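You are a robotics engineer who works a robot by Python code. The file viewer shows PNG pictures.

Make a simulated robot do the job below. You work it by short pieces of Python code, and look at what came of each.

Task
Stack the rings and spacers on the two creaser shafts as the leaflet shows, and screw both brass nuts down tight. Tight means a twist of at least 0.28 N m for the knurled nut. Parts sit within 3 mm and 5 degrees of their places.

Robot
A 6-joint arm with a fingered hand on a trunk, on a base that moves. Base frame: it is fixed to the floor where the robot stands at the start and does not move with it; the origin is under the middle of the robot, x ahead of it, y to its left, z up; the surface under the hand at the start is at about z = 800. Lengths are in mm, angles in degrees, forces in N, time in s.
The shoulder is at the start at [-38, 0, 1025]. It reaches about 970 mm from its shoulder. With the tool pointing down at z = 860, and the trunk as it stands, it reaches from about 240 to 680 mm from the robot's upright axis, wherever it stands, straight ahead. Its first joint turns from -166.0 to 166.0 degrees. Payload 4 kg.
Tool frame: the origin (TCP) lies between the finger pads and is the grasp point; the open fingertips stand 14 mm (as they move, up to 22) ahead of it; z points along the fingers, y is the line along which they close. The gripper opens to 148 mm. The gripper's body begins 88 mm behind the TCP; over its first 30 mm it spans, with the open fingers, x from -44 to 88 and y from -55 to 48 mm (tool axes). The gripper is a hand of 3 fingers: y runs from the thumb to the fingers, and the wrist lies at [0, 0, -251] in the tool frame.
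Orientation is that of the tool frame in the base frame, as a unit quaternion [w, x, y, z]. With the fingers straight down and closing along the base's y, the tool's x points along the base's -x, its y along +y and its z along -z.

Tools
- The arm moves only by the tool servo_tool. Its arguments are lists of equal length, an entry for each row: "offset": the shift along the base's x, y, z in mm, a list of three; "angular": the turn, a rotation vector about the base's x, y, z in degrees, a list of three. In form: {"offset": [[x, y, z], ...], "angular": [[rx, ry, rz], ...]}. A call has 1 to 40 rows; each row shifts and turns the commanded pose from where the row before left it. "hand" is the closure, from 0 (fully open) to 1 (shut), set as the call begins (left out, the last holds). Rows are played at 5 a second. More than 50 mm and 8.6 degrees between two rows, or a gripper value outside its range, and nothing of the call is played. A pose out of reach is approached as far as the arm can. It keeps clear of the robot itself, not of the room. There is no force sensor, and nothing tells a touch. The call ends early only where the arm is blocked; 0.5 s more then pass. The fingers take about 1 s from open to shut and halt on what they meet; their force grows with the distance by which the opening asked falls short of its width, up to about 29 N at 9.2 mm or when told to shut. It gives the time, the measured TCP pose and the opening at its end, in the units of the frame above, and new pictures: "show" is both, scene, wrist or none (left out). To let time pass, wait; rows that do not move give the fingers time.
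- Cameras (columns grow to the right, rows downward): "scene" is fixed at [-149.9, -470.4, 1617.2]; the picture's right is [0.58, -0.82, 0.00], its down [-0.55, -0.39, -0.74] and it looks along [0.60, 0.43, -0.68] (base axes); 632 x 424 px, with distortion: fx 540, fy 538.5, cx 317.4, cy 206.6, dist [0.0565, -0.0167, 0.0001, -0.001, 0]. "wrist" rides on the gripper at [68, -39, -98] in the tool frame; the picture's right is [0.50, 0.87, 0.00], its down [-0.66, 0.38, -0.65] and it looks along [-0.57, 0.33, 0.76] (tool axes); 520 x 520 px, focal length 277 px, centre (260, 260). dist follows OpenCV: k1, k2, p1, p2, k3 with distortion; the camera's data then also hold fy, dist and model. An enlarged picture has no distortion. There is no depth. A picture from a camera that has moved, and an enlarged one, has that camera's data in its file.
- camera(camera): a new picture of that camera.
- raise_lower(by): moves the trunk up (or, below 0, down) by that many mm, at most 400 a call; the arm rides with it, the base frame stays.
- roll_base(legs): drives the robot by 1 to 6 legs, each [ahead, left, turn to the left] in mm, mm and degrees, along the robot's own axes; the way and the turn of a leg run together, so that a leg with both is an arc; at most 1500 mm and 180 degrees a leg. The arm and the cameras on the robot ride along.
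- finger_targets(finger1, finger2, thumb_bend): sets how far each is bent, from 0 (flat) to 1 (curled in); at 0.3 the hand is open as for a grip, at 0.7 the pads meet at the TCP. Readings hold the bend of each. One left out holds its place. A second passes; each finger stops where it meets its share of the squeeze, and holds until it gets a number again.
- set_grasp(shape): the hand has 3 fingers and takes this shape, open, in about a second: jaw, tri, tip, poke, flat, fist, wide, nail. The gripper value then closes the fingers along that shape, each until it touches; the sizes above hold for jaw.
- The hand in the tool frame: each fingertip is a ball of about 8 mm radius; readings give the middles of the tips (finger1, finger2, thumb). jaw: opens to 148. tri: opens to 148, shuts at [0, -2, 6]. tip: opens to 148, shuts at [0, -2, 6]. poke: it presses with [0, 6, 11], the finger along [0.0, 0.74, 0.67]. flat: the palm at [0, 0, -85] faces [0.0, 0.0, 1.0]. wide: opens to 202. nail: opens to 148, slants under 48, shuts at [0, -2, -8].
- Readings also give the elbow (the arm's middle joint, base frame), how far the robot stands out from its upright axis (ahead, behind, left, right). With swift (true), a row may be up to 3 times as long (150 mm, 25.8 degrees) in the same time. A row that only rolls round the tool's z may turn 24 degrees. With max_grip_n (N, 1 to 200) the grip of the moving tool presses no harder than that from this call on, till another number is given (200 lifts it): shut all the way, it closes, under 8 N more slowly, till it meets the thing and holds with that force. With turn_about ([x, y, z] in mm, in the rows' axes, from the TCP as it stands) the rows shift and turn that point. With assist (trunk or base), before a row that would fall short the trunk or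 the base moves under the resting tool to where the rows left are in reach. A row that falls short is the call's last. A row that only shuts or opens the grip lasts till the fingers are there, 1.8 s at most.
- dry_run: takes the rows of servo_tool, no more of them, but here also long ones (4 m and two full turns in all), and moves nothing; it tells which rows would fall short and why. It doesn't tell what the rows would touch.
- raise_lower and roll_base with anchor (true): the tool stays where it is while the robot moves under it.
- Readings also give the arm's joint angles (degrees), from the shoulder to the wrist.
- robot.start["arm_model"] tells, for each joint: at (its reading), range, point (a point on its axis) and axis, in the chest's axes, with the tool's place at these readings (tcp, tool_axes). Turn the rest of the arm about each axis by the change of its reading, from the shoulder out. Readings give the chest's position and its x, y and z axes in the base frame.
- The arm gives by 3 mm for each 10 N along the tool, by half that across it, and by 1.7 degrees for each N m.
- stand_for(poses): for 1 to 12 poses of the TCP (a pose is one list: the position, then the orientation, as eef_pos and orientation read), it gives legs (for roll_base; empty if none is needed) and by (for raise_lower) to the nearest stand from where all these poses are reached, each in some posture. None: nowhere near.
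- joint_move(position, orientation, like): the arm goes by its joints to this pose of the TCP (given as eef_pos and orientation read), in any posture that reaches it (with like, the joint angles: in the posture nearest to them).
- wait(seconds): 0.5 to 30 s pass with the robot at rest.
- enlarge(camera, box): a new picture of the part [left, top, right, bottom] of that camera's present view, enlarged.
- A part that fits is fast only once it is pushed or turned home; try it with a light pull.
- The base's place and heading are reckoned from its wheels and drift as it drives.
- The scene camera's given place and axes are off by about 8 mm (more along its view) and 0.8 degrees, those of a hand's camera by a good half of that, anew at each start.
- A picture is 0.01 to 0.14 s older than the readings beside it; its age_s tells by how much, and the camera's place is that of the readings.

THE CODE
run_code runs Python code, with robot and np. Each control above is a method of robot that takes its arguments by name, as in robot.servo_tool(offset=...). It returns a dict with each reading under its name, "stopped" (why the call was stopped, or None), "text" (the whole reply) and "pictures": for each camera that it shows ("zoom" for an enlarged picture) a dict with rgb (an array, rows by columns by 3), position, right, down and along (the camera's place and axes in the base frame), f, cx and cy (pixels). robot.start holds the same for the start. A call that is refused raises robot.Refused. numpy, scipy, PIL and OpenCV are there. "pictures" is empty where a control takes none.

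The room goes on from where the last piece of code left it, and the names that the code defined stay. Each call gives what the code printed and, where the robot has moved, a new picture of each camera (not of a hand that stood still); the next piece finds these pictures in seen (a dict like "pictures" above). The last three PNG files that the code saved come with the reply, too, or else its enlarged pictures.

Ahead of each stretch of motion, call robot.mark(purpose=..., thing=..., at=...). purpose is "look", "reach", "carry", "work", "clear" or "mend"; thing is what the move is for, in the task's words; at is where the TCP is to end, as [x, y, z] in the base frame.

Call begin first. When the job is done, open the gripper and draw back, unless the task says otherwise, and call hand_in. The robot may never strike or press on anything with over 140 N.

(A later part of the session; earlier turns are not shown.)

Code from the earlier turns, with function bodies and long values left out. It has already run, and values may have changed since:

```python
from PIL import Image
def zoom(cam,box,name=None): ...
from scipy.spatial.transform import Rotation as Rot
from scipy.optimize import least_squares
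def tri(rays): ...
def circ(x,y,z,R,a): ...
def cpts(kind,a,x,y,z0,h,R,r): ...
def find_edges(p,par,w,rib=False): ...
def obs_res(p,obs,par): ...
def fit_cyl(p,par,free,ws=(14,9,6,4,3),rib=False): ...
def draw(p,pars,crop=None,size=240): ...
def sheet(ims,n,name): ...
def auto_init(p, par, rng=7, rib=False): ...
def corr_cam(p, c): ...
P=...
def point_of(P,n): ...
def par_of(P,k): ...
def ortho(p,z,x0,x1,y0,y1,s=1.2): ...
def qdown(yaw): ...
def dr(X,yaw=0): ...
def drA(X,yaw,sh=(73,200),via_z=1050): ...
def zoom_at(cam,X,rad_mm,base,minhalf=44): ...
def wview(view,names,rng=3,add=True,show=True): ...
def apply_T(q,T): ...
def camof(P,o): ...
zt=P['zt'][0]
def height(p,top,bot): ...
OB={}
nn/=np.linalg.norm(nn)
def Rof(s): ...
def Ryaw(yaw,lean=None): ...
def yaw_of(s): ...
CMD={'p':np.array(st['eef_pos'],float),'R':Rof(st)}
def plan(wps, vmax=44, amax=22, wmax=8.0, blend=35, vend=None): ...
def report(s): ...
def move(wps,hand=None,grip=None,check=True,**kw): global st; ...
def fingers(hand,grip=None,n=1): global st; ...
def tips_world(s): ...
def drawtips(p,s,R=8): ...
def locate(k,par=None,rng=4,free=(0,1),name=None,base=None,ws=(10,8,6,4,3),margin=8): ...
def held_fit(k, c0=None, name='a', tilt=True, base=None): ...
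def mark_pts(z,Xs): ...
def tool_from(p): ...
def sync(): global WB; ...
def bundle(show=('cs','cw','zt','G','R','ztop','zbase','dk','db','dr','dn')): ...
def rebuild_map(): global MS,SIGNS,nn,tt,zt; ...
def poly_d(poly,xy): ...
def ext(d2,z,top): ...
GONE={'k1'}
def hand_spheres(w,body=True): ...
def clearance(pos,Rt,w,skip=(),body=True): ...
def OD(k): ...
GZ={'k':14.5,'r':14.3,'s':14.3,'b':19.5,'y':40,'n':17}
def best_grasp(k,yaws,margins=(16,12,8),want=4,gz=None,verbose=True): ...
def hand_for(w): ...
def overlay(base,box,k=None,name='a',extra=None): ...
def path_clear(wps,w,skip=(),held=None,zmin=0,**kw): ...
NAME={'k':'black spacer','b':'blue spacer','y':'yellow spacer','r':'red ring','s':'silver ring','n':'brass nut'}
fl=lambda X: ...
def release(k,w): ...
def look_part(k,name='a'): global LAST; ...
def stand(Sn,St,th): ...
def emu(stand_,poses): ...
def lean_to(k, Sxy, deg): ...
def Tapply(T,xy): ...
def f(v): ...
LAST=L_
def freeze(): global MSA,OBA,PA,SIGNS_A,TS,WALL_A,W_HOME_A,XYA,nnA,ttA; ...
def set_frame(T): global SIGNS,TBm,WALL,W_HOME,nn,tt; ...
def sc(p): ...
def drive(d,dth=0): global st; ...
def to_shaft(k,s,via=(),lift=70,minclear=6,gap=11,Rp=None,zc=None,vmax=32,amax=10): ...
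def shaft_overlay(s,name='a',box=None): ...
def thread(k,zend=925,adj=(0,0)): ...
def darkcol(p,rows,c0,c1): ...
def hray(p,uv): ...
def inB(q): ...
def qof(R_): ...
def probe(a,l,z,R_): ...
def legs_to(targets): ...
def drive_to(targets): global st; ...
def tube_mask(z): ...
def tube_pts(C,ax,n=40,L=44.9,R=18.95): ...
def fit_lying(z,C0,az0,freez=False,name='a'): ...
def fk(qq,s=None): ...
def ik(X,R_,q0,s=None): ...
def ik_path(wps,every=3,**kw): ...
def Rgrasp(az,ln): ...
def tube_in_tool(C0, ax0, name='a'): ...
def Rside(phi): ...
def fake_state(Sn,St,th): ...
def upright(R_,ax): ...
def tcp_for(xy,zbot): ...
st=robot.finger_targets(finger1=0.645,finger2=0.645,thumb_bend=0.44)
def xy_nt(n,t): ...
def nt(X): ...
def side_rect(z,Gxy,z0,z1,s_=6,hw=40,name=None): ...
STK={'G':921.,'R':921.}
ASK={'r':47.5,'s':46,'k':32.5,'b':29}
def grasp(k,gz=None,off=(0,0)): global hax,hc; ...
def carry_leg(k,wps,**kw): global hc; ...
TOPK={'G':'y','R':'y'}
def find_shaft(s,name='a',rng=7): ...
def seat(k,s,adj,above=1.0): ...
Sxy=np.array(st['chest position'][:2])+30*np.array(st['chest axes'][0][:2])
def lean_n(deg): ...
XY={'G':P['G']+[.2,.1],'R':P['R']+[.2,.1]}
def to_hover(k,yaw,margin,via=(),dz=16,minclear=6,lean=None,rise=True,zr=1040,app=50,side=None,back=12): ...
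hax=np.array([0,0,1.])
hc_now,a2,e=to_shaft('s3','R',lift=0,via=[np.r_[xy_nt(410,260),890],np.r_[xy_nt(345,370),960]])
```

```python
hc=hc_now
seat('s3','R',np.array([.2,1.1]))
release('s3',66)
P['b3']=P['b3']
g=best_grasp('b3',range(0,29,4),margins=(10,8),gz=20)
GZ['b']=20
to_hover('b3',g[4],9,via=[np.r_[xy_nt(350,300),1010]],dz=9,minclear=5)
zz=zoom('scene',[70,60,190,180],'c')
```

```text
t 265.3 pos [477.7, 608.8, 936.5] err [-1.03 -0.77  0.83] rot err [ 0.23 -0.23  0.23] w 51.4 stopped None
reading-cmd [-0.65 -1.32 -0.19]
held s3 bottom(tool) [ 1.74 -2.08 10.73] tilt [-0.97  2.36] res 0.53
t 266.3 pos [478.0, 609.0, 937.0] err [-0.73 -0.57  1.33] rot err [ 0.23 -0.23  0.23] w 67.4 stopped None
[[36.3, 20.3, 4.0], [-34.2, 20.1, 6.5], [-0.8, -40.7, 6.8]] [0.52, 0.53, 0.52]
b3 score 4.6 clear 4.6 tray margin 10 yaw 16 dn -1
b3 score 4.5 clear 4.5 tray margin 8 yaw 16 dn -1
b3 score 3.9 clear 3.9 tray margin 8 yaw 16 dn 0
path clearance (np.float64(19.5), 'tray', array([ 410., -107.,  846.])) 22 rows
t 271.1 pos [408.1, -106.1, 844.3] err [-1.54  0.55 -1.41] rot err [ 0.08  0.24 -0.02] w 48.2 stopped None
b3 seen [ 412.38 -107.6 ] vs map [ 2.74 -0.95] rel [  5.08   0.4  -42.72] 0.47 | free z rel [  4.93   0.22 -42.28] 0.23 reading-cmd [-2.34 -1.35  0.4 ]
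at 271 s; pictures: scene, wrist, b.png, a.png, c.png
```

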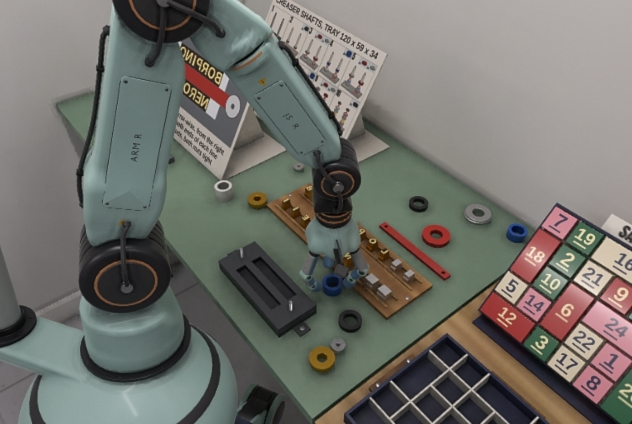

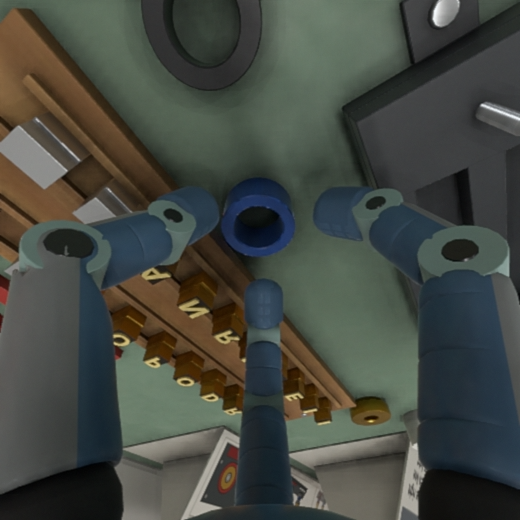

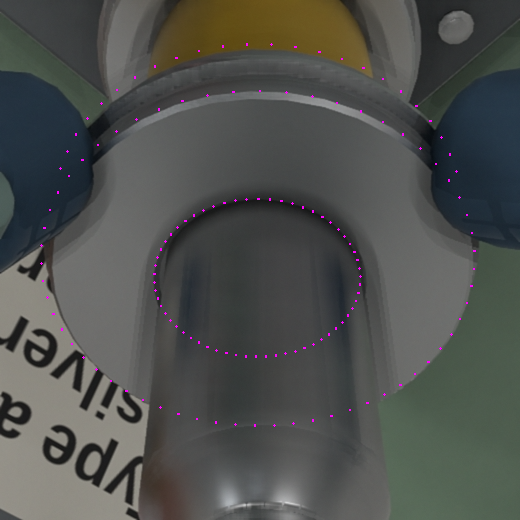

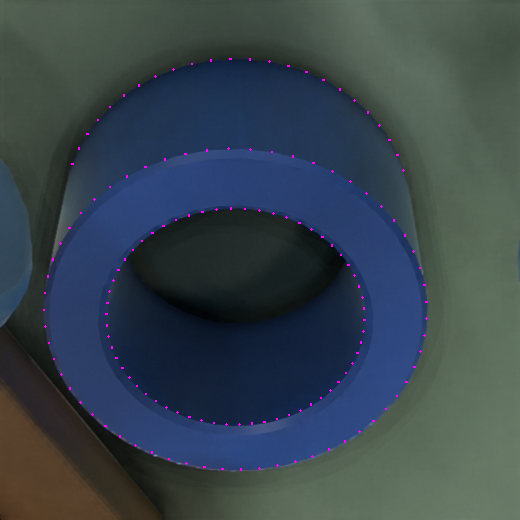

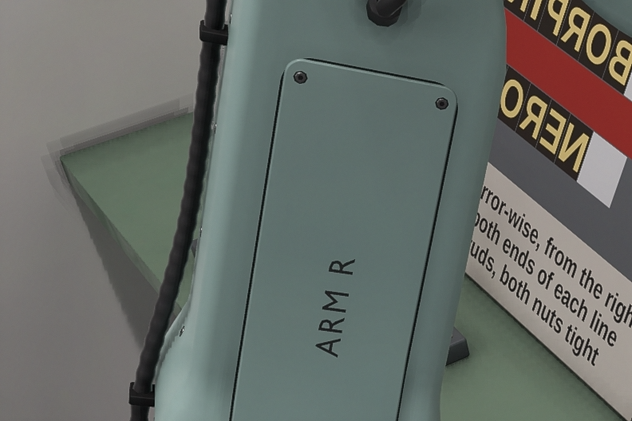

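```python
def grasp(k,gz=None,off=(0,0)):
    gz=gz or GZ[k[0]];L=LAST;assert L['e']<0.9
    a=CMD['p']+L['rel']+[0,0,gz];b=np.r_[L['xy'],zt+gz];tg=0.7*a+0.3*b;tg[:2]+=off;print('grasp at',tg,'a-b',a-b)
    assert np.linalg.norm(tg[:2]-CMD['p'][:2])<8
    move([(np.r_[tg[:2],CMD['p'][2]-4],CMD['R'],3),(tg,CMD['R'])],amax=6)
    fingers(hand_for(ASK[k[0]]));GONE.add(k);sync()
    global hc,hax
    hc,hax,e=held_fit(k,[0,0,gz-.5],base=WB,name='b');return e
dnear=LAST['xy']-P['b3']
for k in ('k3','n2'): P[k]=P[k]+dnear
MS['m2']=MS['m2']+dnear
for k in ('holder','tray','type','tab','bar'): OB[k]=(OB[k][0]+dnear,OB[k][1])
grasp('b3',gz=19.5,off=-nn*0.5)
robot.mark(purpose='carry',thing='blue spacer to the GROOVE shaft',at=fl(np.r_[XY['G'],953]))
carry_leg('b3',[(CMD['p']+[0,0,68],CMD['R'],30),(np.r_[xy_nt(400,150),900],Ryaw(10))])
assert np.linalg.norm(hc[:2])<2.5
hax=np.array([0,0,1.])
hc_now,a2,e=to_shaft('b3','G',lift=0,via=[np.r_[xy_nt(350,350),965]])
xy,d=find_shaft('G')
```

```text
grasp at [ 413.43 -106.66  822.92] a-b [2.19 1.17 0.04]
t 272.3 pos [411.4, -106.0, 822.2] err [-2.03  0.66 -0.72] rot err [ 0.08  0.24 -0.02] w 48.2 stopped None
t 273.6 pos [411.5, -106.1, 822.3] err [-1.93  0.56 -0.62] rot err [-0.03  0.23 -0.02] w 35.5 stopped None
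[[19.4, 11.8, 5.1], [-21.5, 12.0, 4.7], [0.2, -22.6, 4.9]] [0.62, 0.61, 0.61]
held b3 bottom(tool) [-0.44  0.56 18.6 ] tilt [0.6  0.03] res 0.23
path clearance (np.float64(22.9), 'tray', array([ 413., -107.,  849.])) 10 rows
t 276.1 pos [438.1, 45.9, 900.6] err [ 0.09 -0.2   0.6 ] rot err [-0.01  0.11  0.21] w 35.8 stopped None
held b3 bottom(tool) [-0.43  0.58 18.39] tilt [ 0.24 -0.27] res 0.31
slip [ 0.01  0.02 -0.21] [[19.4, 11.8, 5.1], [-21.5, 12.0, 4.7], [0.2, -22.6, 4.9]]
path clearance (27.2, 'held-G', array([ 442.,  459., 1042.])) 18 rows
t 280.0 pos [448.1, 488.3, 1026.3] err [-0.84  1.5   1.33] rot err [0.23 0.11 0.  ] w 35.8 stopped None
held b3 bottom(tool) [-0.59  0.49 18.49] tilt [0.21 0.04] res 0.39
reading-cmd [-0.72  0.6   1.36] slip [-0.16 -0.09  0.1 ]
shaft [449.59 486.97] rel to part [ 0.79 -0.96] res 1.31 reading-cmd [-0.72  0.6   1.36]
at 280 s; pictures: scene, wrist, b.png, a.png
```

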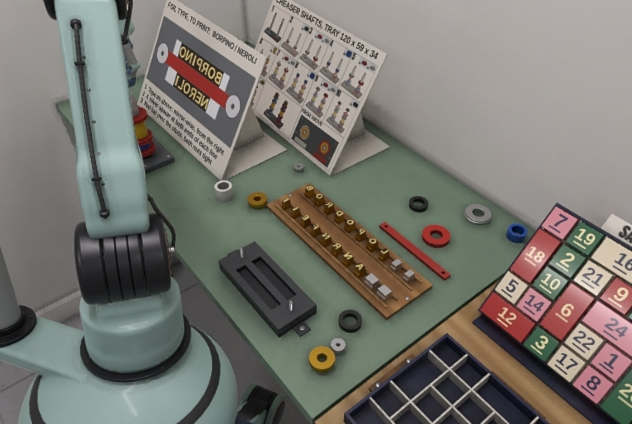

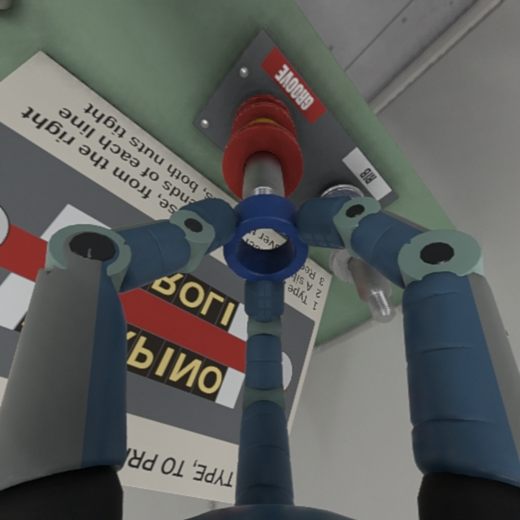

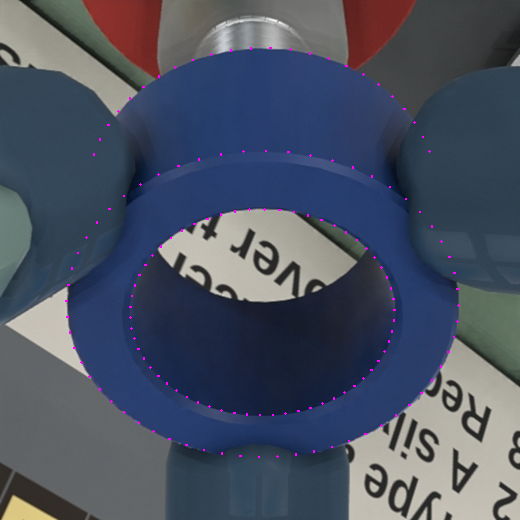

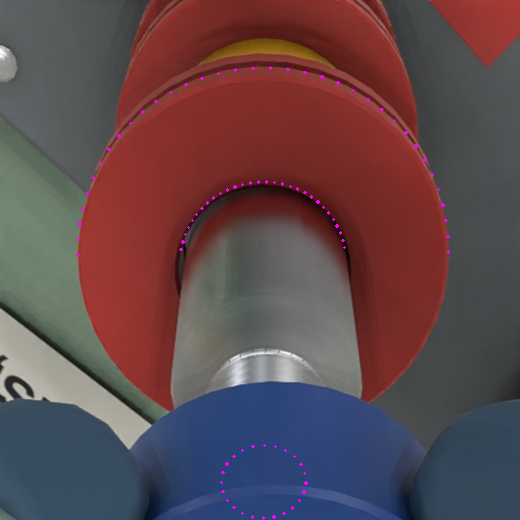

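```python
hc=hc_now
seat('b3','G',np.array([.5,-.5]))
release('b3',51)
GZ['b']=18.5
ub=P['b4']-Sxy;ub/=np.linalg.norm(ub);ub=ub+nn;ub/=np.linalg.norm(ub);LB=np.cross([0,0,1.],np.r_[-ub,0])*7
print([(yaw,'%.0f%s'%min(clearance(np.r_[P['b4'],zt+18.5+dz],Ryaw(yaw,LB),51,skip=('b4',)) for dz in (0,10,30))) for yaw in range(-120,-79,5)])
to_hover('b4',-102,13,via=[np.r_[xy_nt(335,400),1030],np.r_[xy_nt(600,0),940]],lean=LB,dz=12,minclear=3,back=35,app=40)
print(st['stands out'],st['joint angles']);zz=zoom('scene',[430,80,600,270],'c')
```

```text
t 281.6 pos [448.4, 486.6, 953.7] err [-1.04  0.3   0.61] rot err [0.23 0.11 0.  ] w 36.1 stopped None
reading-cmd [-1.18  0.26 -0.34]
held b3 bottom(tool) [-0.4   0.68 18.27] tilt [-0.    0.07] res 0.46
t 282.6 pos [448.7, 484.8, 953.0] err [-0.74 -1.5  -0.09] rot err [0.23 0.11 0.  ] w 51.5 stopped None
[[29.2, 17.3, 5.9], [-28.6, 17.7, 6.3], [-0.3, -32.8, 6.1]] [0.56, 0.56, 0.56]
[(-120, '0wall'), (-115, '4wall'), (-110, '8wall'), (-105, '12wall'), (-100, '10wall'), (-95, '6wall'), (-90, '2wall'), (-85, '-1wall'), (-80, '-4wall')]
path clearance (np.float64(11.8), 'wall', array([ 758., -319.,  849.])) 25 rows
t 288.1 pos [754.9, -318.0, 848.6] err [-2.66  1.14 -0.11] rot err [ 0.19  0.05 -0.19] w 51.3 stopped None
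b4 seen [ 758.14 -318.41] vs map [0.58 0.74] rel [  3.08  -0.73 -44.78] 0.23 | free z rel [  3.08  -0.72 -44.78] 0.23 reading-cmd [-2.5   1.46 -0.54]
[497.0, 313.0, 340.0, 626.0] [51.6, 58.8, 0.0, 38.6, 10.4, 69.2, -22.7]
at 288 s; pictures: scene, wrist, b.png, a.png, c.png
```

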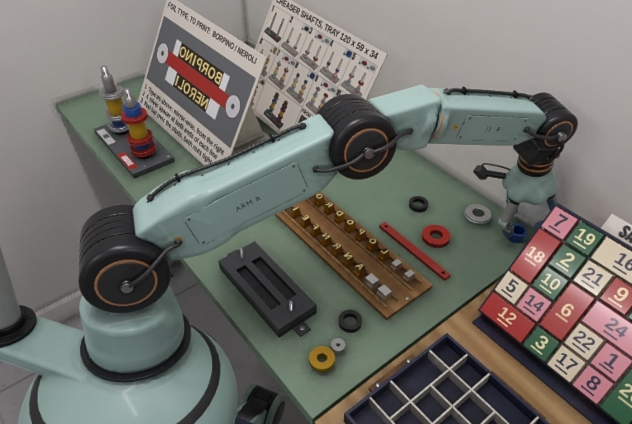

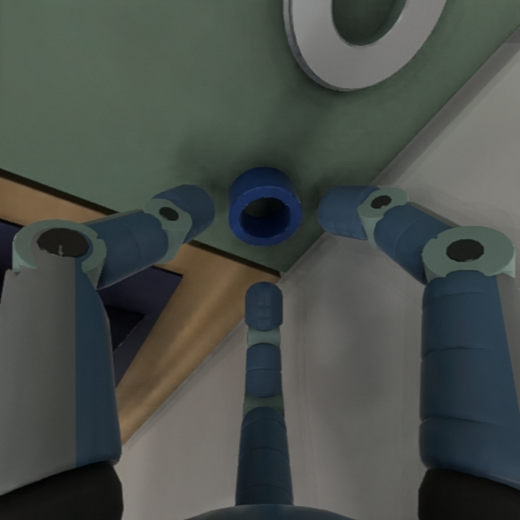

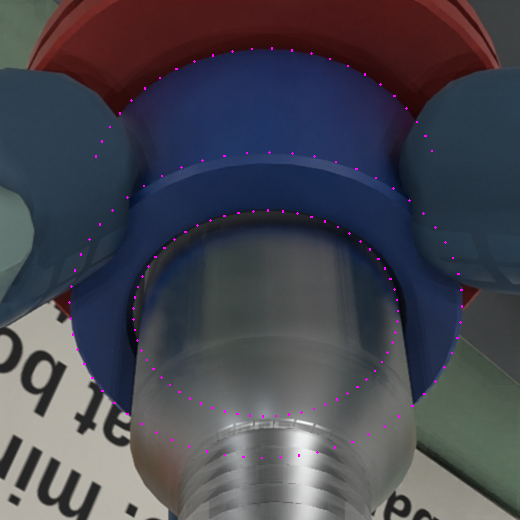

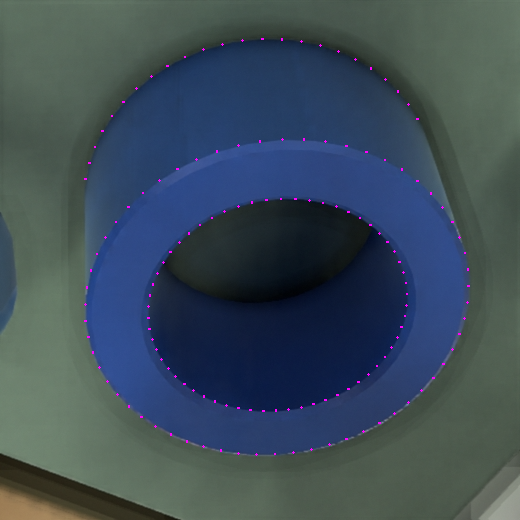

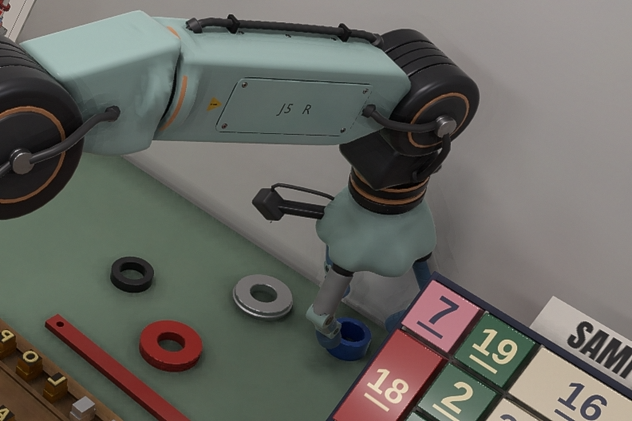

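```python
def held_fit(k,c0=None,name='a',tilt=True,base=None,ax0=None,sig=4):
    base=base or robot.camera(camera='wrist')['pictures']['wrist']
    h,R,r=P['d'+k[0]];t,Rt=tool_from(base);fl_=np.array([1,-1,-1.])
    c0=np.array(c0,float);ax0=np.array(AX0 if ax0 is None else ax0,float);ax0=-ax0 if ax0[2]>0 else ax0
    z=zoom_at('wrist',t+Rt.apply(c0+ax0*h/2),R+8,base);q=corr_cam(z,P['cw']);F=np.diag(fl_)@Rt.inv().as_matrix()
    v=np.cross(ax0*fl_,[0,0,1.]);tl0=np.degrees(v[:2]/max(np.linalg.norm(v),1e-9)*np.arcsin(np.linalg.norm(v)));tl=tl0.copy()
    def cam_in(tl):
        M=Rot.from_rotvec(np.radians([tl[0],tl[1],0])).as_matrix();o=dict(q);o['position']=M@F@(q['position']-t)
        for kk in('right','down','along'): o[kk]=M@F@q[kk]
        return o,M
    o,M=cam_in(tl);par=np.r_[M@(c0*fl_),h,R,r];rib=k[0] in 'sn'
    par=auto_init(o,par,rng=2.8,rib=rib);q['_sm']=o['_sm']
    for w in (12,9,6,4,3,3):
        o,M=cam_in(tl);obs=find_edges(o,par,w,rib);ob2=[];tipsF=(np.array(st['fingertips'])*fl_)@M.T
        for kind,a,E,N in obs:
            X=cpts(kind,a,*par);keep=np.ones(len(a),bool);D=X-o['position'];D/=np.linalg.norm(D,axis=1)[:,None]
            for C in tipsF:
                u=np.r_[C[:2]/np.linalg.norm(C[:2]),0]
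                for s_ in (0,8,16,24): keep&=np.linalg.norm(np.cross(C+s_*(0.45*u+[0,0,.89])-o['position'],D),axis=1)>10.5
            if kind=='ti' and keep.sum()<20: keep[:]=True
            ob2.append((kind,a[keep],E[keep],N[keep]))
        def f(v):
            pp=par.copy();pp[:3]=v[:3];return np.r_[obs_res(cam_in(v[3:5])[0],ob2,pp),(v[3:5]-tl0)/(sig if tilt else .01)]
        s=least_squares(f,np.r_[par[:3],tl],loss='cauchy',f_scale=max(w/5,.6));par[:3]=s.x[:3];tl=s.x[3:5]
    o,M=cam_in(tl);e=float(np.median(np.abs(s.fun[:-2])))
    if name: draw(o,[par]).save(name+'.png')
    c=(M.T@par[:3])*fl_;ax=(M.T@[0,0,1.])*fl_
    print('held',k,'bottom(tool)',c,'tilt',tl,'res',round(e,2));return c,ax,e
AX0=CMD['R'].inv().apply([0,0,1.])
L=LAST;a=CMD['p']+L['rel']+[0,0,18.5];b=np.r_[L['xy'],zt+18.5];tg=0.6*a+0.4*b;tg[:2]-=ub*0.7;print(tg,a-b)
move([(np.r_[tg[:2],CMD['p'][2]-5],CMD['R'],3),(tg,CMD['R'])],amax=6)
fingers(hand_for(ASK['b']));GONE.add('b4');t,Rt=sync()
hc,hax,e=held_fit('b4',Rt.inv().apply(np.r_[ub*.7,-18.5]),base=WB,name='a')
robot.mark(purpose='carry',thing='blue spacer to the RIB shaft',at=fl(np.r_[XY['R'],953]))
carry_leg('b4',[(CMD['p']+np.r_[-ub*10,62],CMD['R'],30),(np.r_[xy_nt(660,-30),895],Rot.from_euler('z',15,degrees=True)*CMD['R'])])
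```

```text
[ 758.99 -319.02  822.22] [ 2.5  -1.46  0.54]
t 289.3 pos [758.3, -319.2, 821.3] err [-0.69 -0.18 -0.92] rot err [ 0.17 -0.11 -0.02] w 51.3 stopped None
t 290.6 pos [758.3, -319.2, 821.1] err [-0.69 -0.18 -1.12] rot err [ 0.17 -0.11 -0.02] w 38.4 stopped None
[[19.6, 11.2, 4.1], [-20.8, 10.4, 4.1], [0.5, -24.3, 3.8]] [0.63, 0.62, 0.6]
held b4 bottom(tool) [ 0.01 -2.33 17.88] tilt [-5.14  0.54] res 0.26
path clearance (np.float64(16.8), 'wall', array([ 753., -316.,  856.])) 10 rows
t 293.1 pos [648.0, -189.2, 894.4] err [-0.55  0.65 -0.6 ] rot err [-0.16  0.02  0.16] w 38.4 stopped None
held b4 bottom(tool) [-0.09 -1.93 17.66] tilt [-4.68 -0.14] res 0.27
slip [-0.1   0.4  -0.23] [[19.6, 11.2, 4.1], [-20.8, 10.4, 4.1], [0.5, -24.3, 3.8]]
at 293 s; pictures: scene, wrist, a.png, b.png
```

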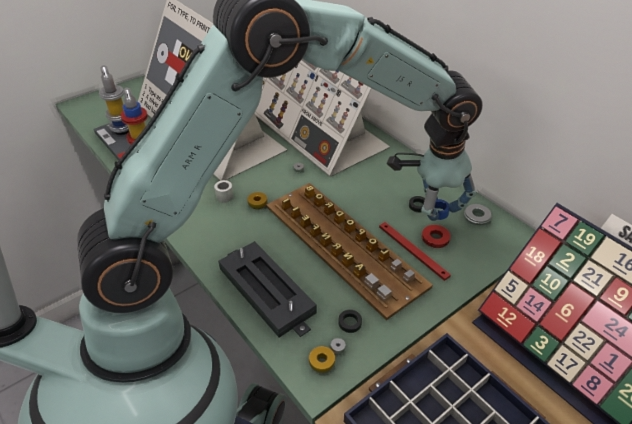

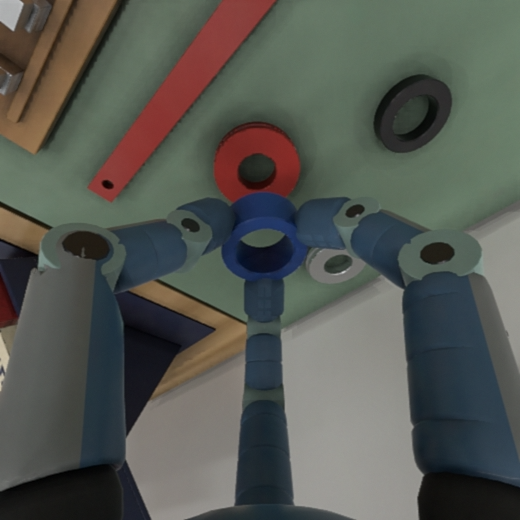

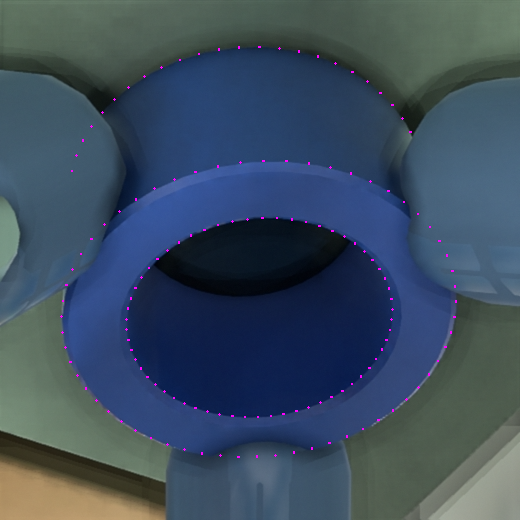

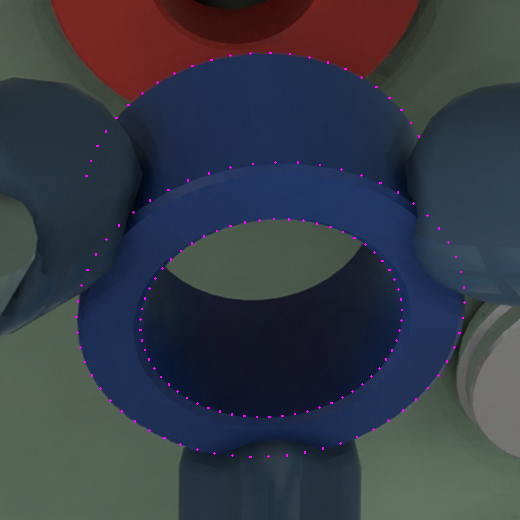

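```python
hc,hax,e=held_fit('b4',hc,base=WB,name=None);AX0=hax.copy()
hc_now,a2,e=to_shaft('b4','R',lift=0,via=[np.r_[xy_nt(420,250),900],np.r_[xy_nt(345,370),965]])
print('axis in world',tool_from(WB)[1].apply(a2))
xy,d=find_shaft('R')
```

```text
held b4 bottom(tool) [-0.1  -1.95 17.66] tilt [-4.73 -0.15] res 0.28
tilt comp 4.731269092939816
path clearance (np.float64(26.4), 'G', array([ 452.,  502., 1041.])) 31 rows
t 299.6 pos [478.1, 609.3, 1023.7] err [-0.99 -0.43 -0.65] rot err [-0.03  0.08 -0.11] w 38.9 stopped None
held b4 bottom(tool) [-0.01 -1.36 17.58] tilt [-4.74 -2.94] res 0.34
reading-cmd [-1.64  0.13  0.25] slip [ 0.09  0.59 -0.07]
axis in world [-0.05  0.    1.  ]
shaft [477.12 608.7 ] rel to part [-0.23 -1.23] res 0.52 reading-cmd [-1.64  0.13  0.25]
at 300 s; pictures: scene, wrist, b.png, a.png
```

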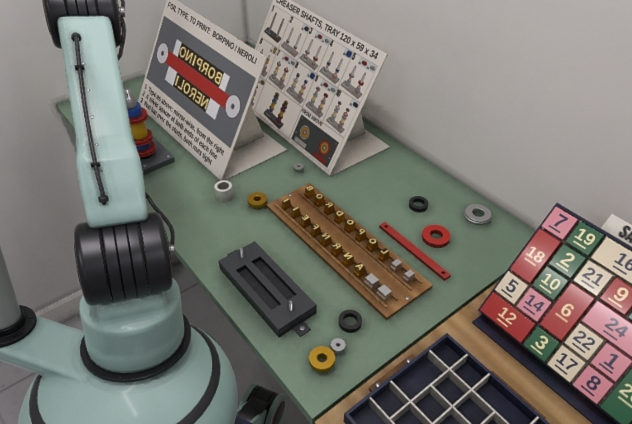

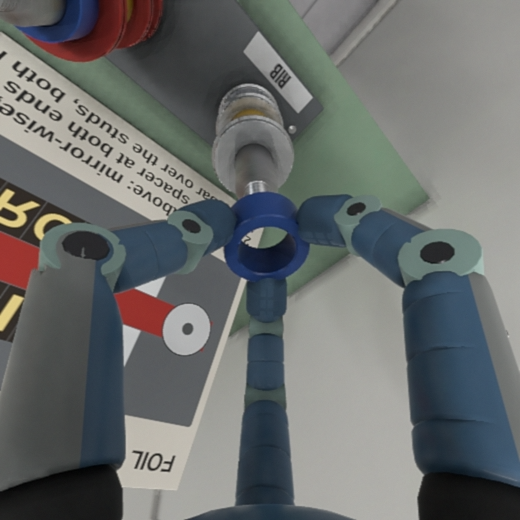

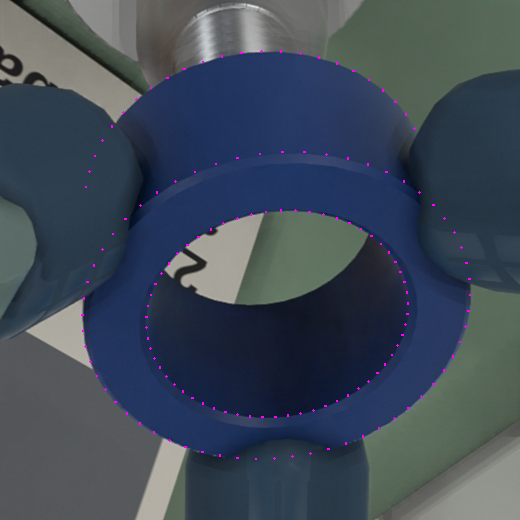

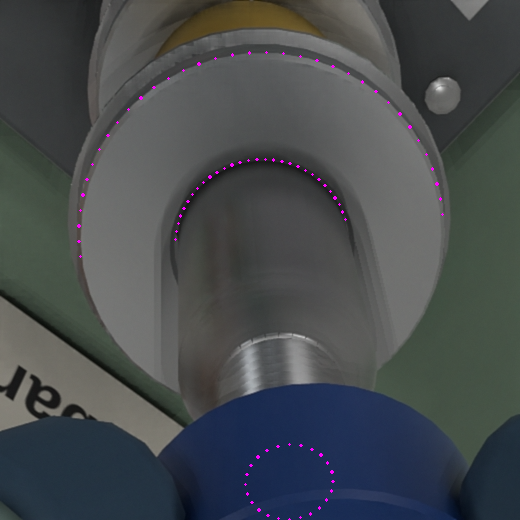

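```python
hc=hc_now;AX0=a2.copy()
R2=upright(CMD['R'],a2);xyb=(CMD['p']+CMD['R'].apply(hc))[:2]+d*0.9-[0.3,0]
o=R2.apply(hc)
move([(np.r_[xyb,1000]-o,R2,3),(np.r_[xyb,STK['R']+2.0]-o,R2)],vmax=13,amax=5,wmax=3)
t,Rt=sync();print(t-CMD['p']);c2,a3,e=held_fit('b4',hc,base=WB,name='b');assert t[2]-CMD['p'][2]<4
STK['R']+=20;TOPK['R']='b';AX0=np.array([0,0,-1.])
release('b4',66)
sync();Image.fromarray(WB['rgb']).save('a.png')
```

```text
t 301.7 pos [478.8, 608.1, 952.5] err [-0.64 -0.52 -0.11] rot err [ 0.3   0.28 -0.11] w 38.9 stopped None
[-0.76 -0.16 -0.91]
held b4 bottom(tool) [-0.22 -1.31 17.58] tilt [-3.99 -2.8 ] res 0.48
t 302.8 pos [478.8, 608.1, 952.5] err [-0.64 -0.52 -0.11] rot err [ 0.3   0.28 -0.11] w 67.1 stopped None
[[36.1, 19.7, 6.1], [-36.1, 20.8, 5.5], [0.4, -41.0, 7.7]] [0.52, 0.52, 0.52]
at 303 s; pictures: scene, wrist, b.png, a.png
```

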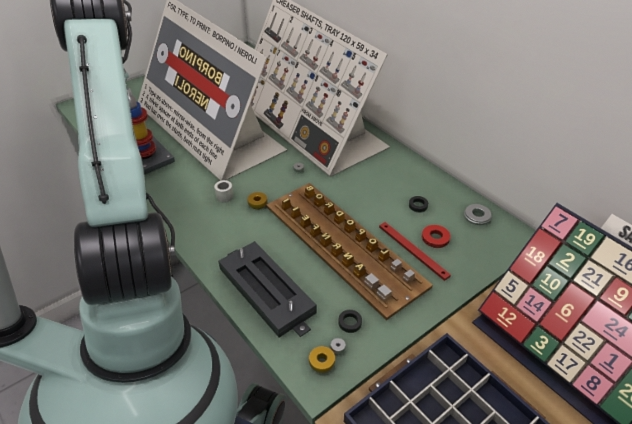

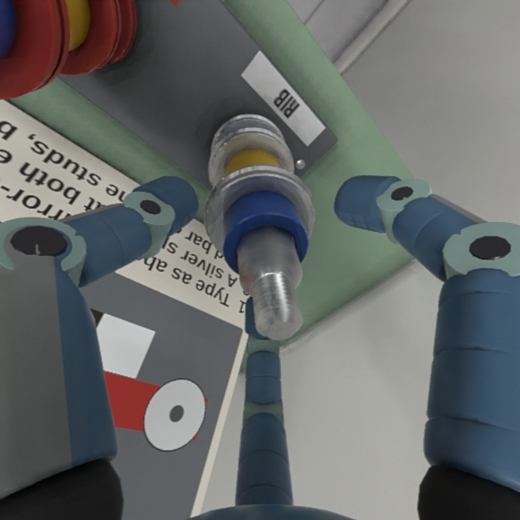

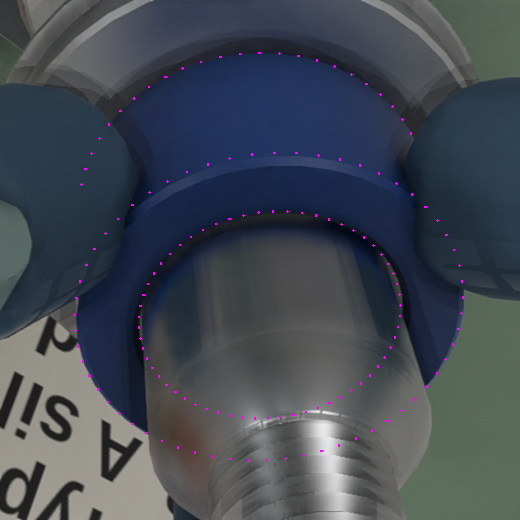

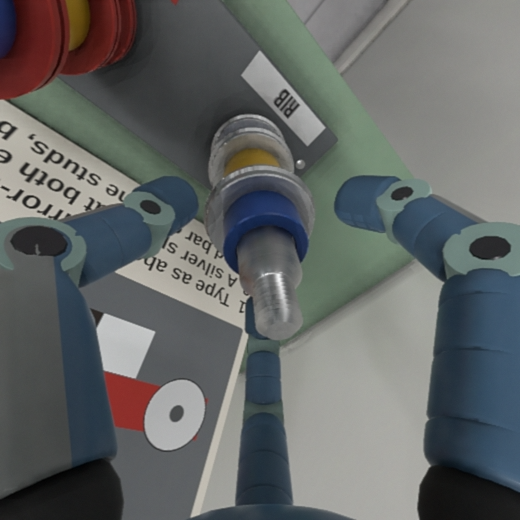

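```python
to_hover('r4',-42,11,via=[np.r_[xy_nt(335,400),1030],np.r_[xy_nt(540,90),950]],back=25)
grasp('r4')
robot.mark(purpose='carry',thing='red ring to the GROOVE shaft',at=fl(np.r_[XY['G'],967]))
hax=np.array([0,0,1.])
assert np.linalg.norm(hc[:2])<2 and hc[2]<14
hc_now,a2,e=to_shaft('r4','G',lift=68,via=[np.r_[xy_nt(410,260),895],np.r_[xy_nt(345,370),960]])
xy,d=find_shaft('G')
```

```text
path clearance (np.float64(19.5), 'R', array([ 474.,  591., 1031.])) 24 rows
t 308.2 pos [649.5, -192.2, 844.5] err [-2.51 -0.01  0.45] rot err [0.27 0.39 0.06] w 66.9 stopped None
r4 seen [ 651.79 -192.12] vs map [-0.22  0.07] rel [  2.24  -1.49 -41.23] 0.82 | free z rel [  1.92  -1.44 -40.46] 0.24 reading-cmd [-2.47  1.56  0.57]
grasp at [ 653.29 -193.17  816.73] a-b [ 2.14 -1.51  0.2 ]
t 309.4 pos [652.5, -192.5, 817.0] err [-0.79  0.67  0.27] rot err [0.27 0.39 0.06] w 66.9 stopped None
t 310.7 pos [652.5, -192.6, 817.0] err [-0.79  0.57  0.27] rot err [0.27 0.39 0.06] w 52.6 stopped None
[[28.0, 16.5, 4.8], [-28.0, 16.8, 5.4], [-0.3, -31.8, 5.4]] [0.57, 0.57, 0.56]
held r4 bottom(tool) [ 0.22 -0.15 12.86] tilt [ 0.08 -0.55] res 0.21
path clearance (np.float64(24.5), 'G', array([ 438.,  441., 1036.])) 29 rows
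t 317.0 pos [447.2, 487.2, 1018.2] err [-3.05  0.26 -1.25] rot err [ 0.11  0.23 -0.23] w 52.6 stopped None
held r4 bottom(tool) [ 0.02 -0.12 13.21] tilt [-0.27 -0.26] res 0.36
reading-cmd [-3.34  0.4  -0.2 ] slip [-0.2   0.03  0.35]
shaft [447.77 488.12] rel to part [0.95 0.88] res 0.82 reading-cmd [-3.34  0.4  -0.2 ]
at 317 s; pictures: scene, wrist, b.png, a.png
```

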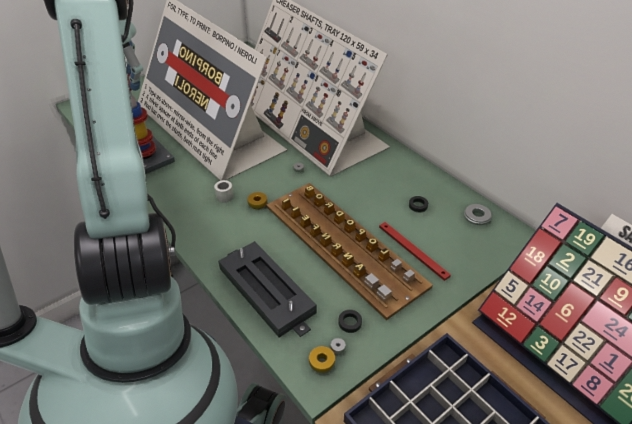

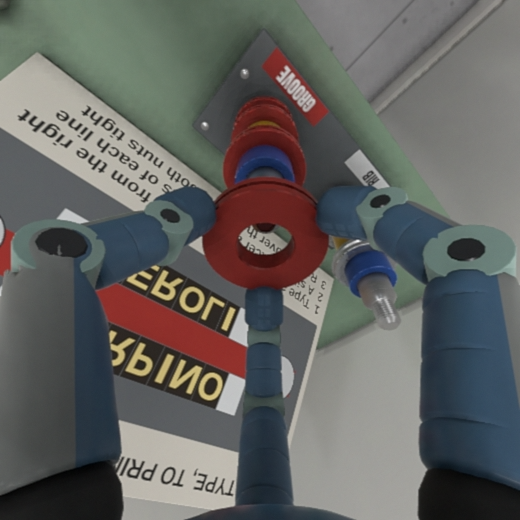

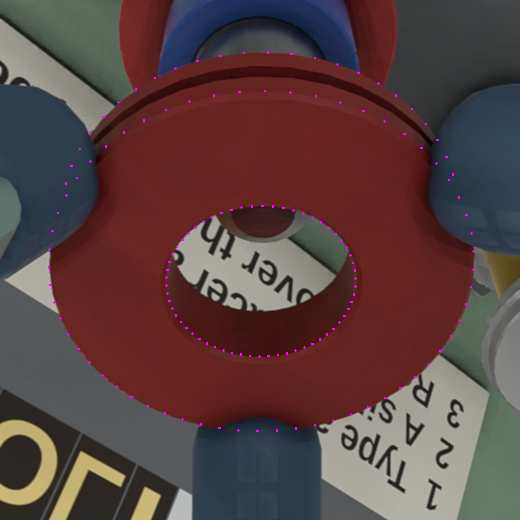

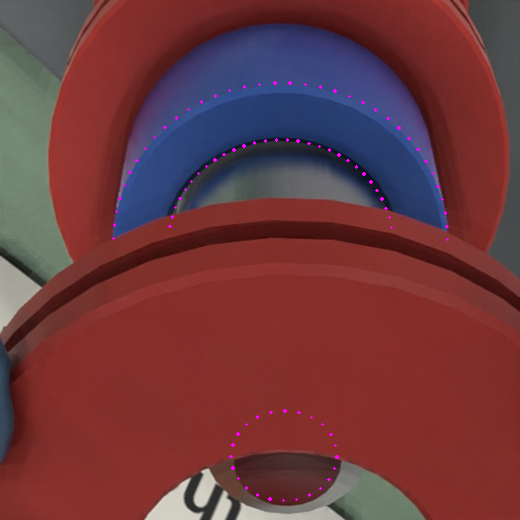

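```python
hc=hc_now
seat('r4','G',np.array([1.1,1.0]))
release('r4',68)
print([(yaw,'%.0f%s'%min(clearance(np.r_[P['s4'],zt+13+dz],Ryaw(yaw,lean_n(1)),OD('s4')+11,skip=('s4',)) for dz in (0,10))) for yaw in range(0,25,4)])
to_hover('s4',10,11,via=[np.r_[xy_nt(335,400),1030],np.r_[xy_nt(600,50),940]],lean=lean_n(1.0),minclear=2,back=30)
zz=zoom('scene',[70,60,190,180],'c')
```

```text
t 318.5 pos [449.1, 486.9, 967.1] err [-2.25 -1.04 -0.71] rot err [ 0.11  0.23 -0.23] w 52.7 stopped None
reading-cmd [-1.33 -0.79 -0.45]
held r4 bottom(tool) [ 0.12 -0.24 13.18] tilt [-0.12 -0.07] res 0.55
t 319.6 pos [449.1, 486.9, 967.6] err [-2.25 -1.04 -0.21] rot err [ 0.11  0.11 -0.23] w 69.2 stopped None
[[37.1, 21.0, 5.4], [-35.4, 21.5, 5.0], [0.5, -42.3, 5.4]] [0.52, 0.52, 0.51]
[(0, '5wall'), (4, '9wall'), (8, '9wall'), (12, '9wall'), (16, '9wall'), (20, '9wall'), (24, '9wall')]
path clearance (np.float64(8.6), 'wall', array([ 765., -230.,  844.])) 23 rows
t 324.8 pos [762.7, -230.8, 842.9] err [-2.33 -0.67 -1.15] rot err [0.39 0.53 0.1 ] w 68.9 stopped None
s4 seen [ 766.67 -232.81] vs map [ 1.64 -2.68] rel [  2.93  -0.4  -39.17] 0.51 | free z rel [  2.83  -0.48 -38.95] 0.49 reading-cmd [-1.29 -2.28 -1.48]
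at 325 s; pictures: scene, wrist, b.png, a.png, c.png
```

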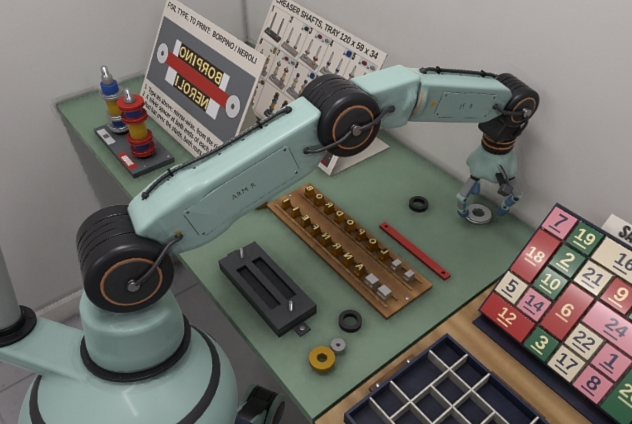

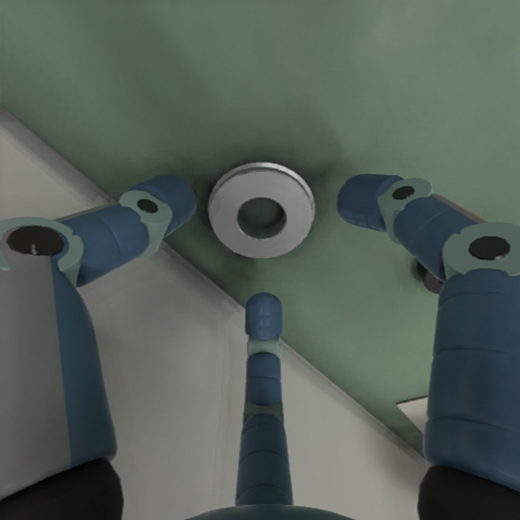

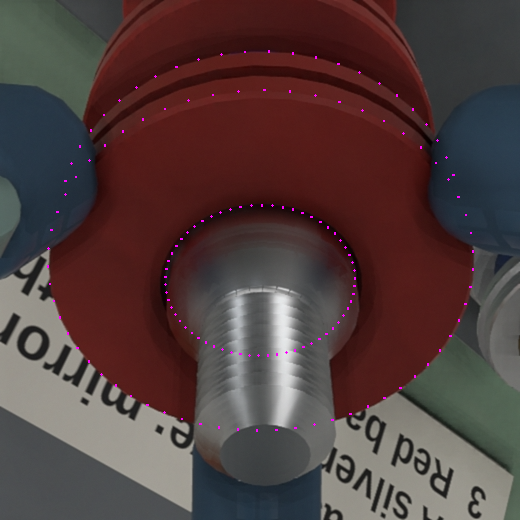

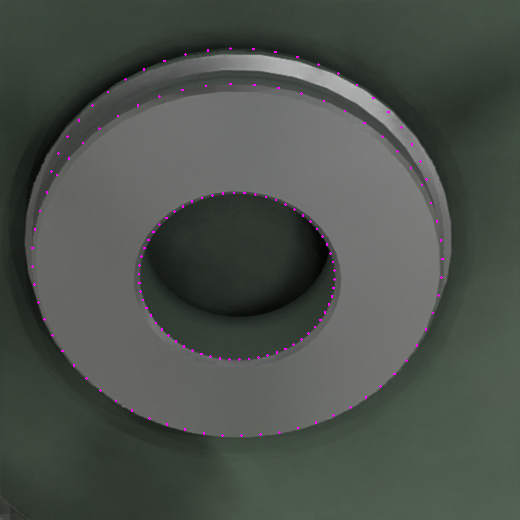

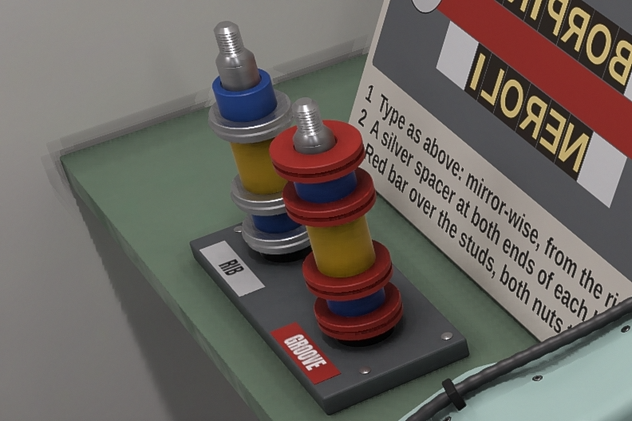

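```python
bias=np.array([-1.4,-0.3,0]);CMD['p']=CMD['p']+bias;CMD['R']=Rot.from_rotvec(np.radians([.17,.2,0]))*CMD['R']
for s_ in XY: XY[s_]=XY[s_]+bias[:2]
grasp('s4')
robot.mark(purpose='carry',thing='silver ring to the RIB shaft',at=fl(np.r_[XY['R'],967]))
carry_leg('s4',[(CMD['p']+np.r_[-nn*6,62],CMD['R'],30),(np.r_[xy_nt(680,10),885],Ryaw(8))])
assert np.linalg.norm(hc[:2])<2 and hc[2]<14.3
hax=np.array([0,0,1.])
hc_now,a2,e=to_shaft('s4','R',lift=0,via=[np.r_[xy_nt(410,260),890],np.r_[xy_nt(345,370),960]])
xy,d=find_shaft('R')
```

```text
grasp at [ 766.52 -231.48  817.19] a-b [-0.21  1.9   1.71]
t 325.9 pos [764.5, -231.2, 816.8] err [-2.02  0.28 -0.39] rot err [ 0.13 -0.03 -0.01] w 68.9 stopped None
t 327.2 pos [764.6, -231.3, 816.3] err [-1.92  0.18 -0.89] rot err [ 0.13 -0.03 -0.01] w 51.8 stopped None
[[27.9, 15.9, 4.6], [-27.7, 17.8, 5.3], [0.0, -32.1, 5.9]] [0.57, 0.57, 0.56]
held s4 bottom(tool) [-0.18  0.17 13.09] tilt [ 0.43 -0.04] res 0.38
path clearance (np.float64(11.2), 'wall', array([ 762., -229.,  853.])) 8 rows
t 329.2 pos [676.9, -155.7, 884.0] err [-0.47 -0.05 -1.  ] rot err [-0.11 -0.01  0.02] w 51.8 stopped None
held s4 bottom(tool) [-0.08 -0.06 13.03] tilt [0.43 0.35] res 0.35
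slip [ 0.1  -0.23 -0.07] [[27.9, 15.9, 4.6], [-27.6, 16.1, 5.0], [0.0, -32.1, 5.9]]
path clearance (np.float64(23.8), 'G', array([ 437.,  443., 1036.])) 31 rows
t 335.8 pos [478.5, 609.4, 1019.0] err [ 0.83  0.4  -0.61] rot err [-0.11  0.    0.  ] w 51.8 stopped None
held s4 bottom(tool) [-0.4   0.01 12.82] tilt [0.57 0.71] res 0.35
reading-cmd [ 0.63  0.21 -0.36] slip [-0.32  0.08 -0.21]
shaft [478.23 608.34] rel to part [-0.48 -0.85] res 0.35 reading-cmd [ 0.63  0.21 -0.36]
at 336 s; pictures: scene, wrist, b.png, a.png
```

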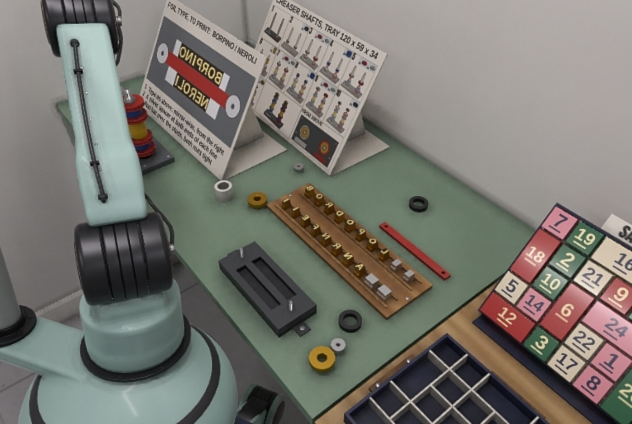

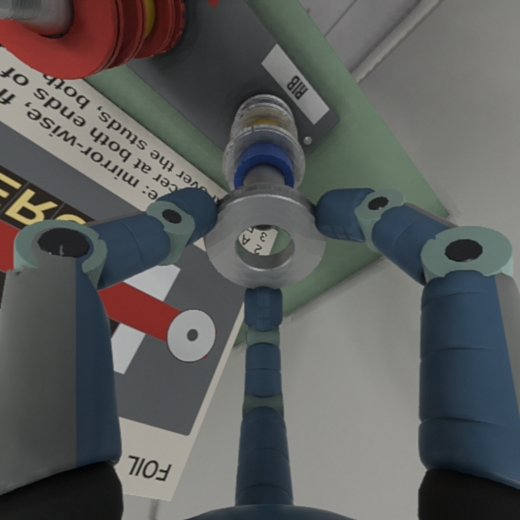

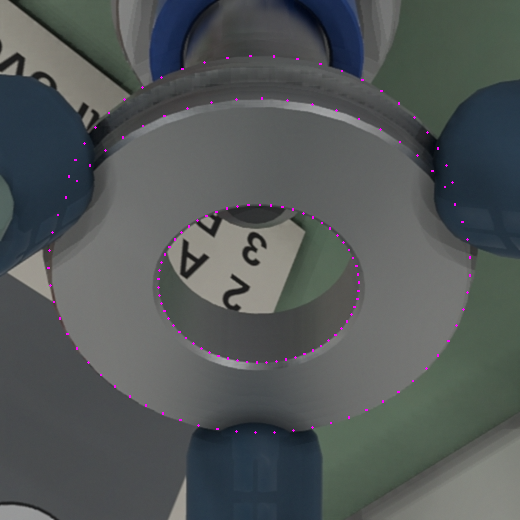

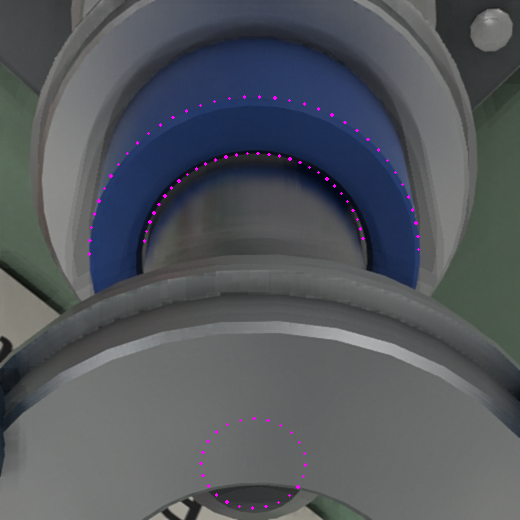

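```python
hc=hc_now
seat('s4','R',np.array([-.1,-.5]))
release('s4',66)
GZ['k']=13.8
to_hover('k4',-5,14,via=[np.r_[xy_nt(335,400),1030],np.r_[xy_nt(560,130),950]],back=25)
grasp('k4')
robot.mark(purpose='carry',thing='black spacer to the RIB shaft',at=fl(np.r_[XY['R'],980]))
hax=np.array([0,0,1.])
assert np.linalg.norm(hc[:2])<2 and hc[2]<14.5
hc_now,a2,e=to_shaft('k4','R',lift=68,via=[np.r_[xy_nt(410,260),895],np.r_[xy_nt(345,370),960]])
xy,d=find_shaft('R')
```

```text
t 337.3 pos [478.3, 608.1, 967.0] err [ 0.73 -0.4  -0.42] rot err [-0.11 -0.11 -0.11] w 51.8 stopped None
reading-cmd [ 0.62  0.23 -0.09]
held s4 bottom(tool) [ 0.   -0.02 12.2 ] tilt [0.13 0.28] res 0.2
t 338.4 pos [477.3, 608.4, 965.5] err [-0.27 -0.1  -1.92] rot err [-0.11  0.    0.  ] w 67.6 stopped None
[[35.2, 21.5, 6.3], [-35.4, 21.7, 4.8], [0.8, -41.5, 5.3]] [0.52, 0.52, 0.52]
path clearance (np.float64(20.1), 'R', array([ 473.,  594., 1032.])) 23 rows
t 343.7 pos [715.5, -114.9, 843.1] err [ 0.99 -0.82 -1.07] rot err [-0.11  0.   -0.04] w 55.1 stopped None
k4 seen [ 715.08 -113.46] vs map [0.57 0.62] rel [  0.34   0.84 -41.48] 0.64 | free z rel [  0.1    0.67 -40.9 ] 0.26 reading-cmd [ 0.23 -0.22  0.7 ]
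grasp at [ 714.75 -113.43  817.11] a-b [-0.48  0.05 -0.12]
t 344.7 pos [715.6, -114.0, 817.5] err [ 0.85 -0.57  0.39] rot err [-0.11  0.12 -0.04] w 55.1 stopped None
t 346.0 pos [715.7, -114.1, 817.7] err [ 0.95 -0.67  0.59] rot err [-0.11  0.   -0.04] w 40.3 stopped None
[[21.6, 12.8, 5.0], [-22.2, 12.3, 5.1], [0.8, -25.4, 5.0]] [0.61, 0.61, 0.59]
held k4 bottom(tool) [-0.08 -0.27 12.27] tilt [0.33 0.4 ] res 0.24
path clearance (np.float64(23.8), 'G', array([ 437.,  441., 1036.])) 32 rows
t 352.8 pos [477.8, 607.5, 1017.9] err [-0.08 -1.29 -0.95] rot err [-0.23 -0.23 -0.34] w 40.4 stopped None
held k4 bottom(tool) [-0.16 -0.27 12.07] tilt [ 0.46 -0.11] res 0.25
reading-cmd [-0.95 -0.86 -0.4 ] slip [-0.08  0.01 -0.19]
shaft [478.41 608.47] rel to part [1.29 0.87] res 0.67 reading-cmd [-0.95 -0.86 -0.4 ]
at 353 s; pictures: scene, wrist, b.png, a.png
```

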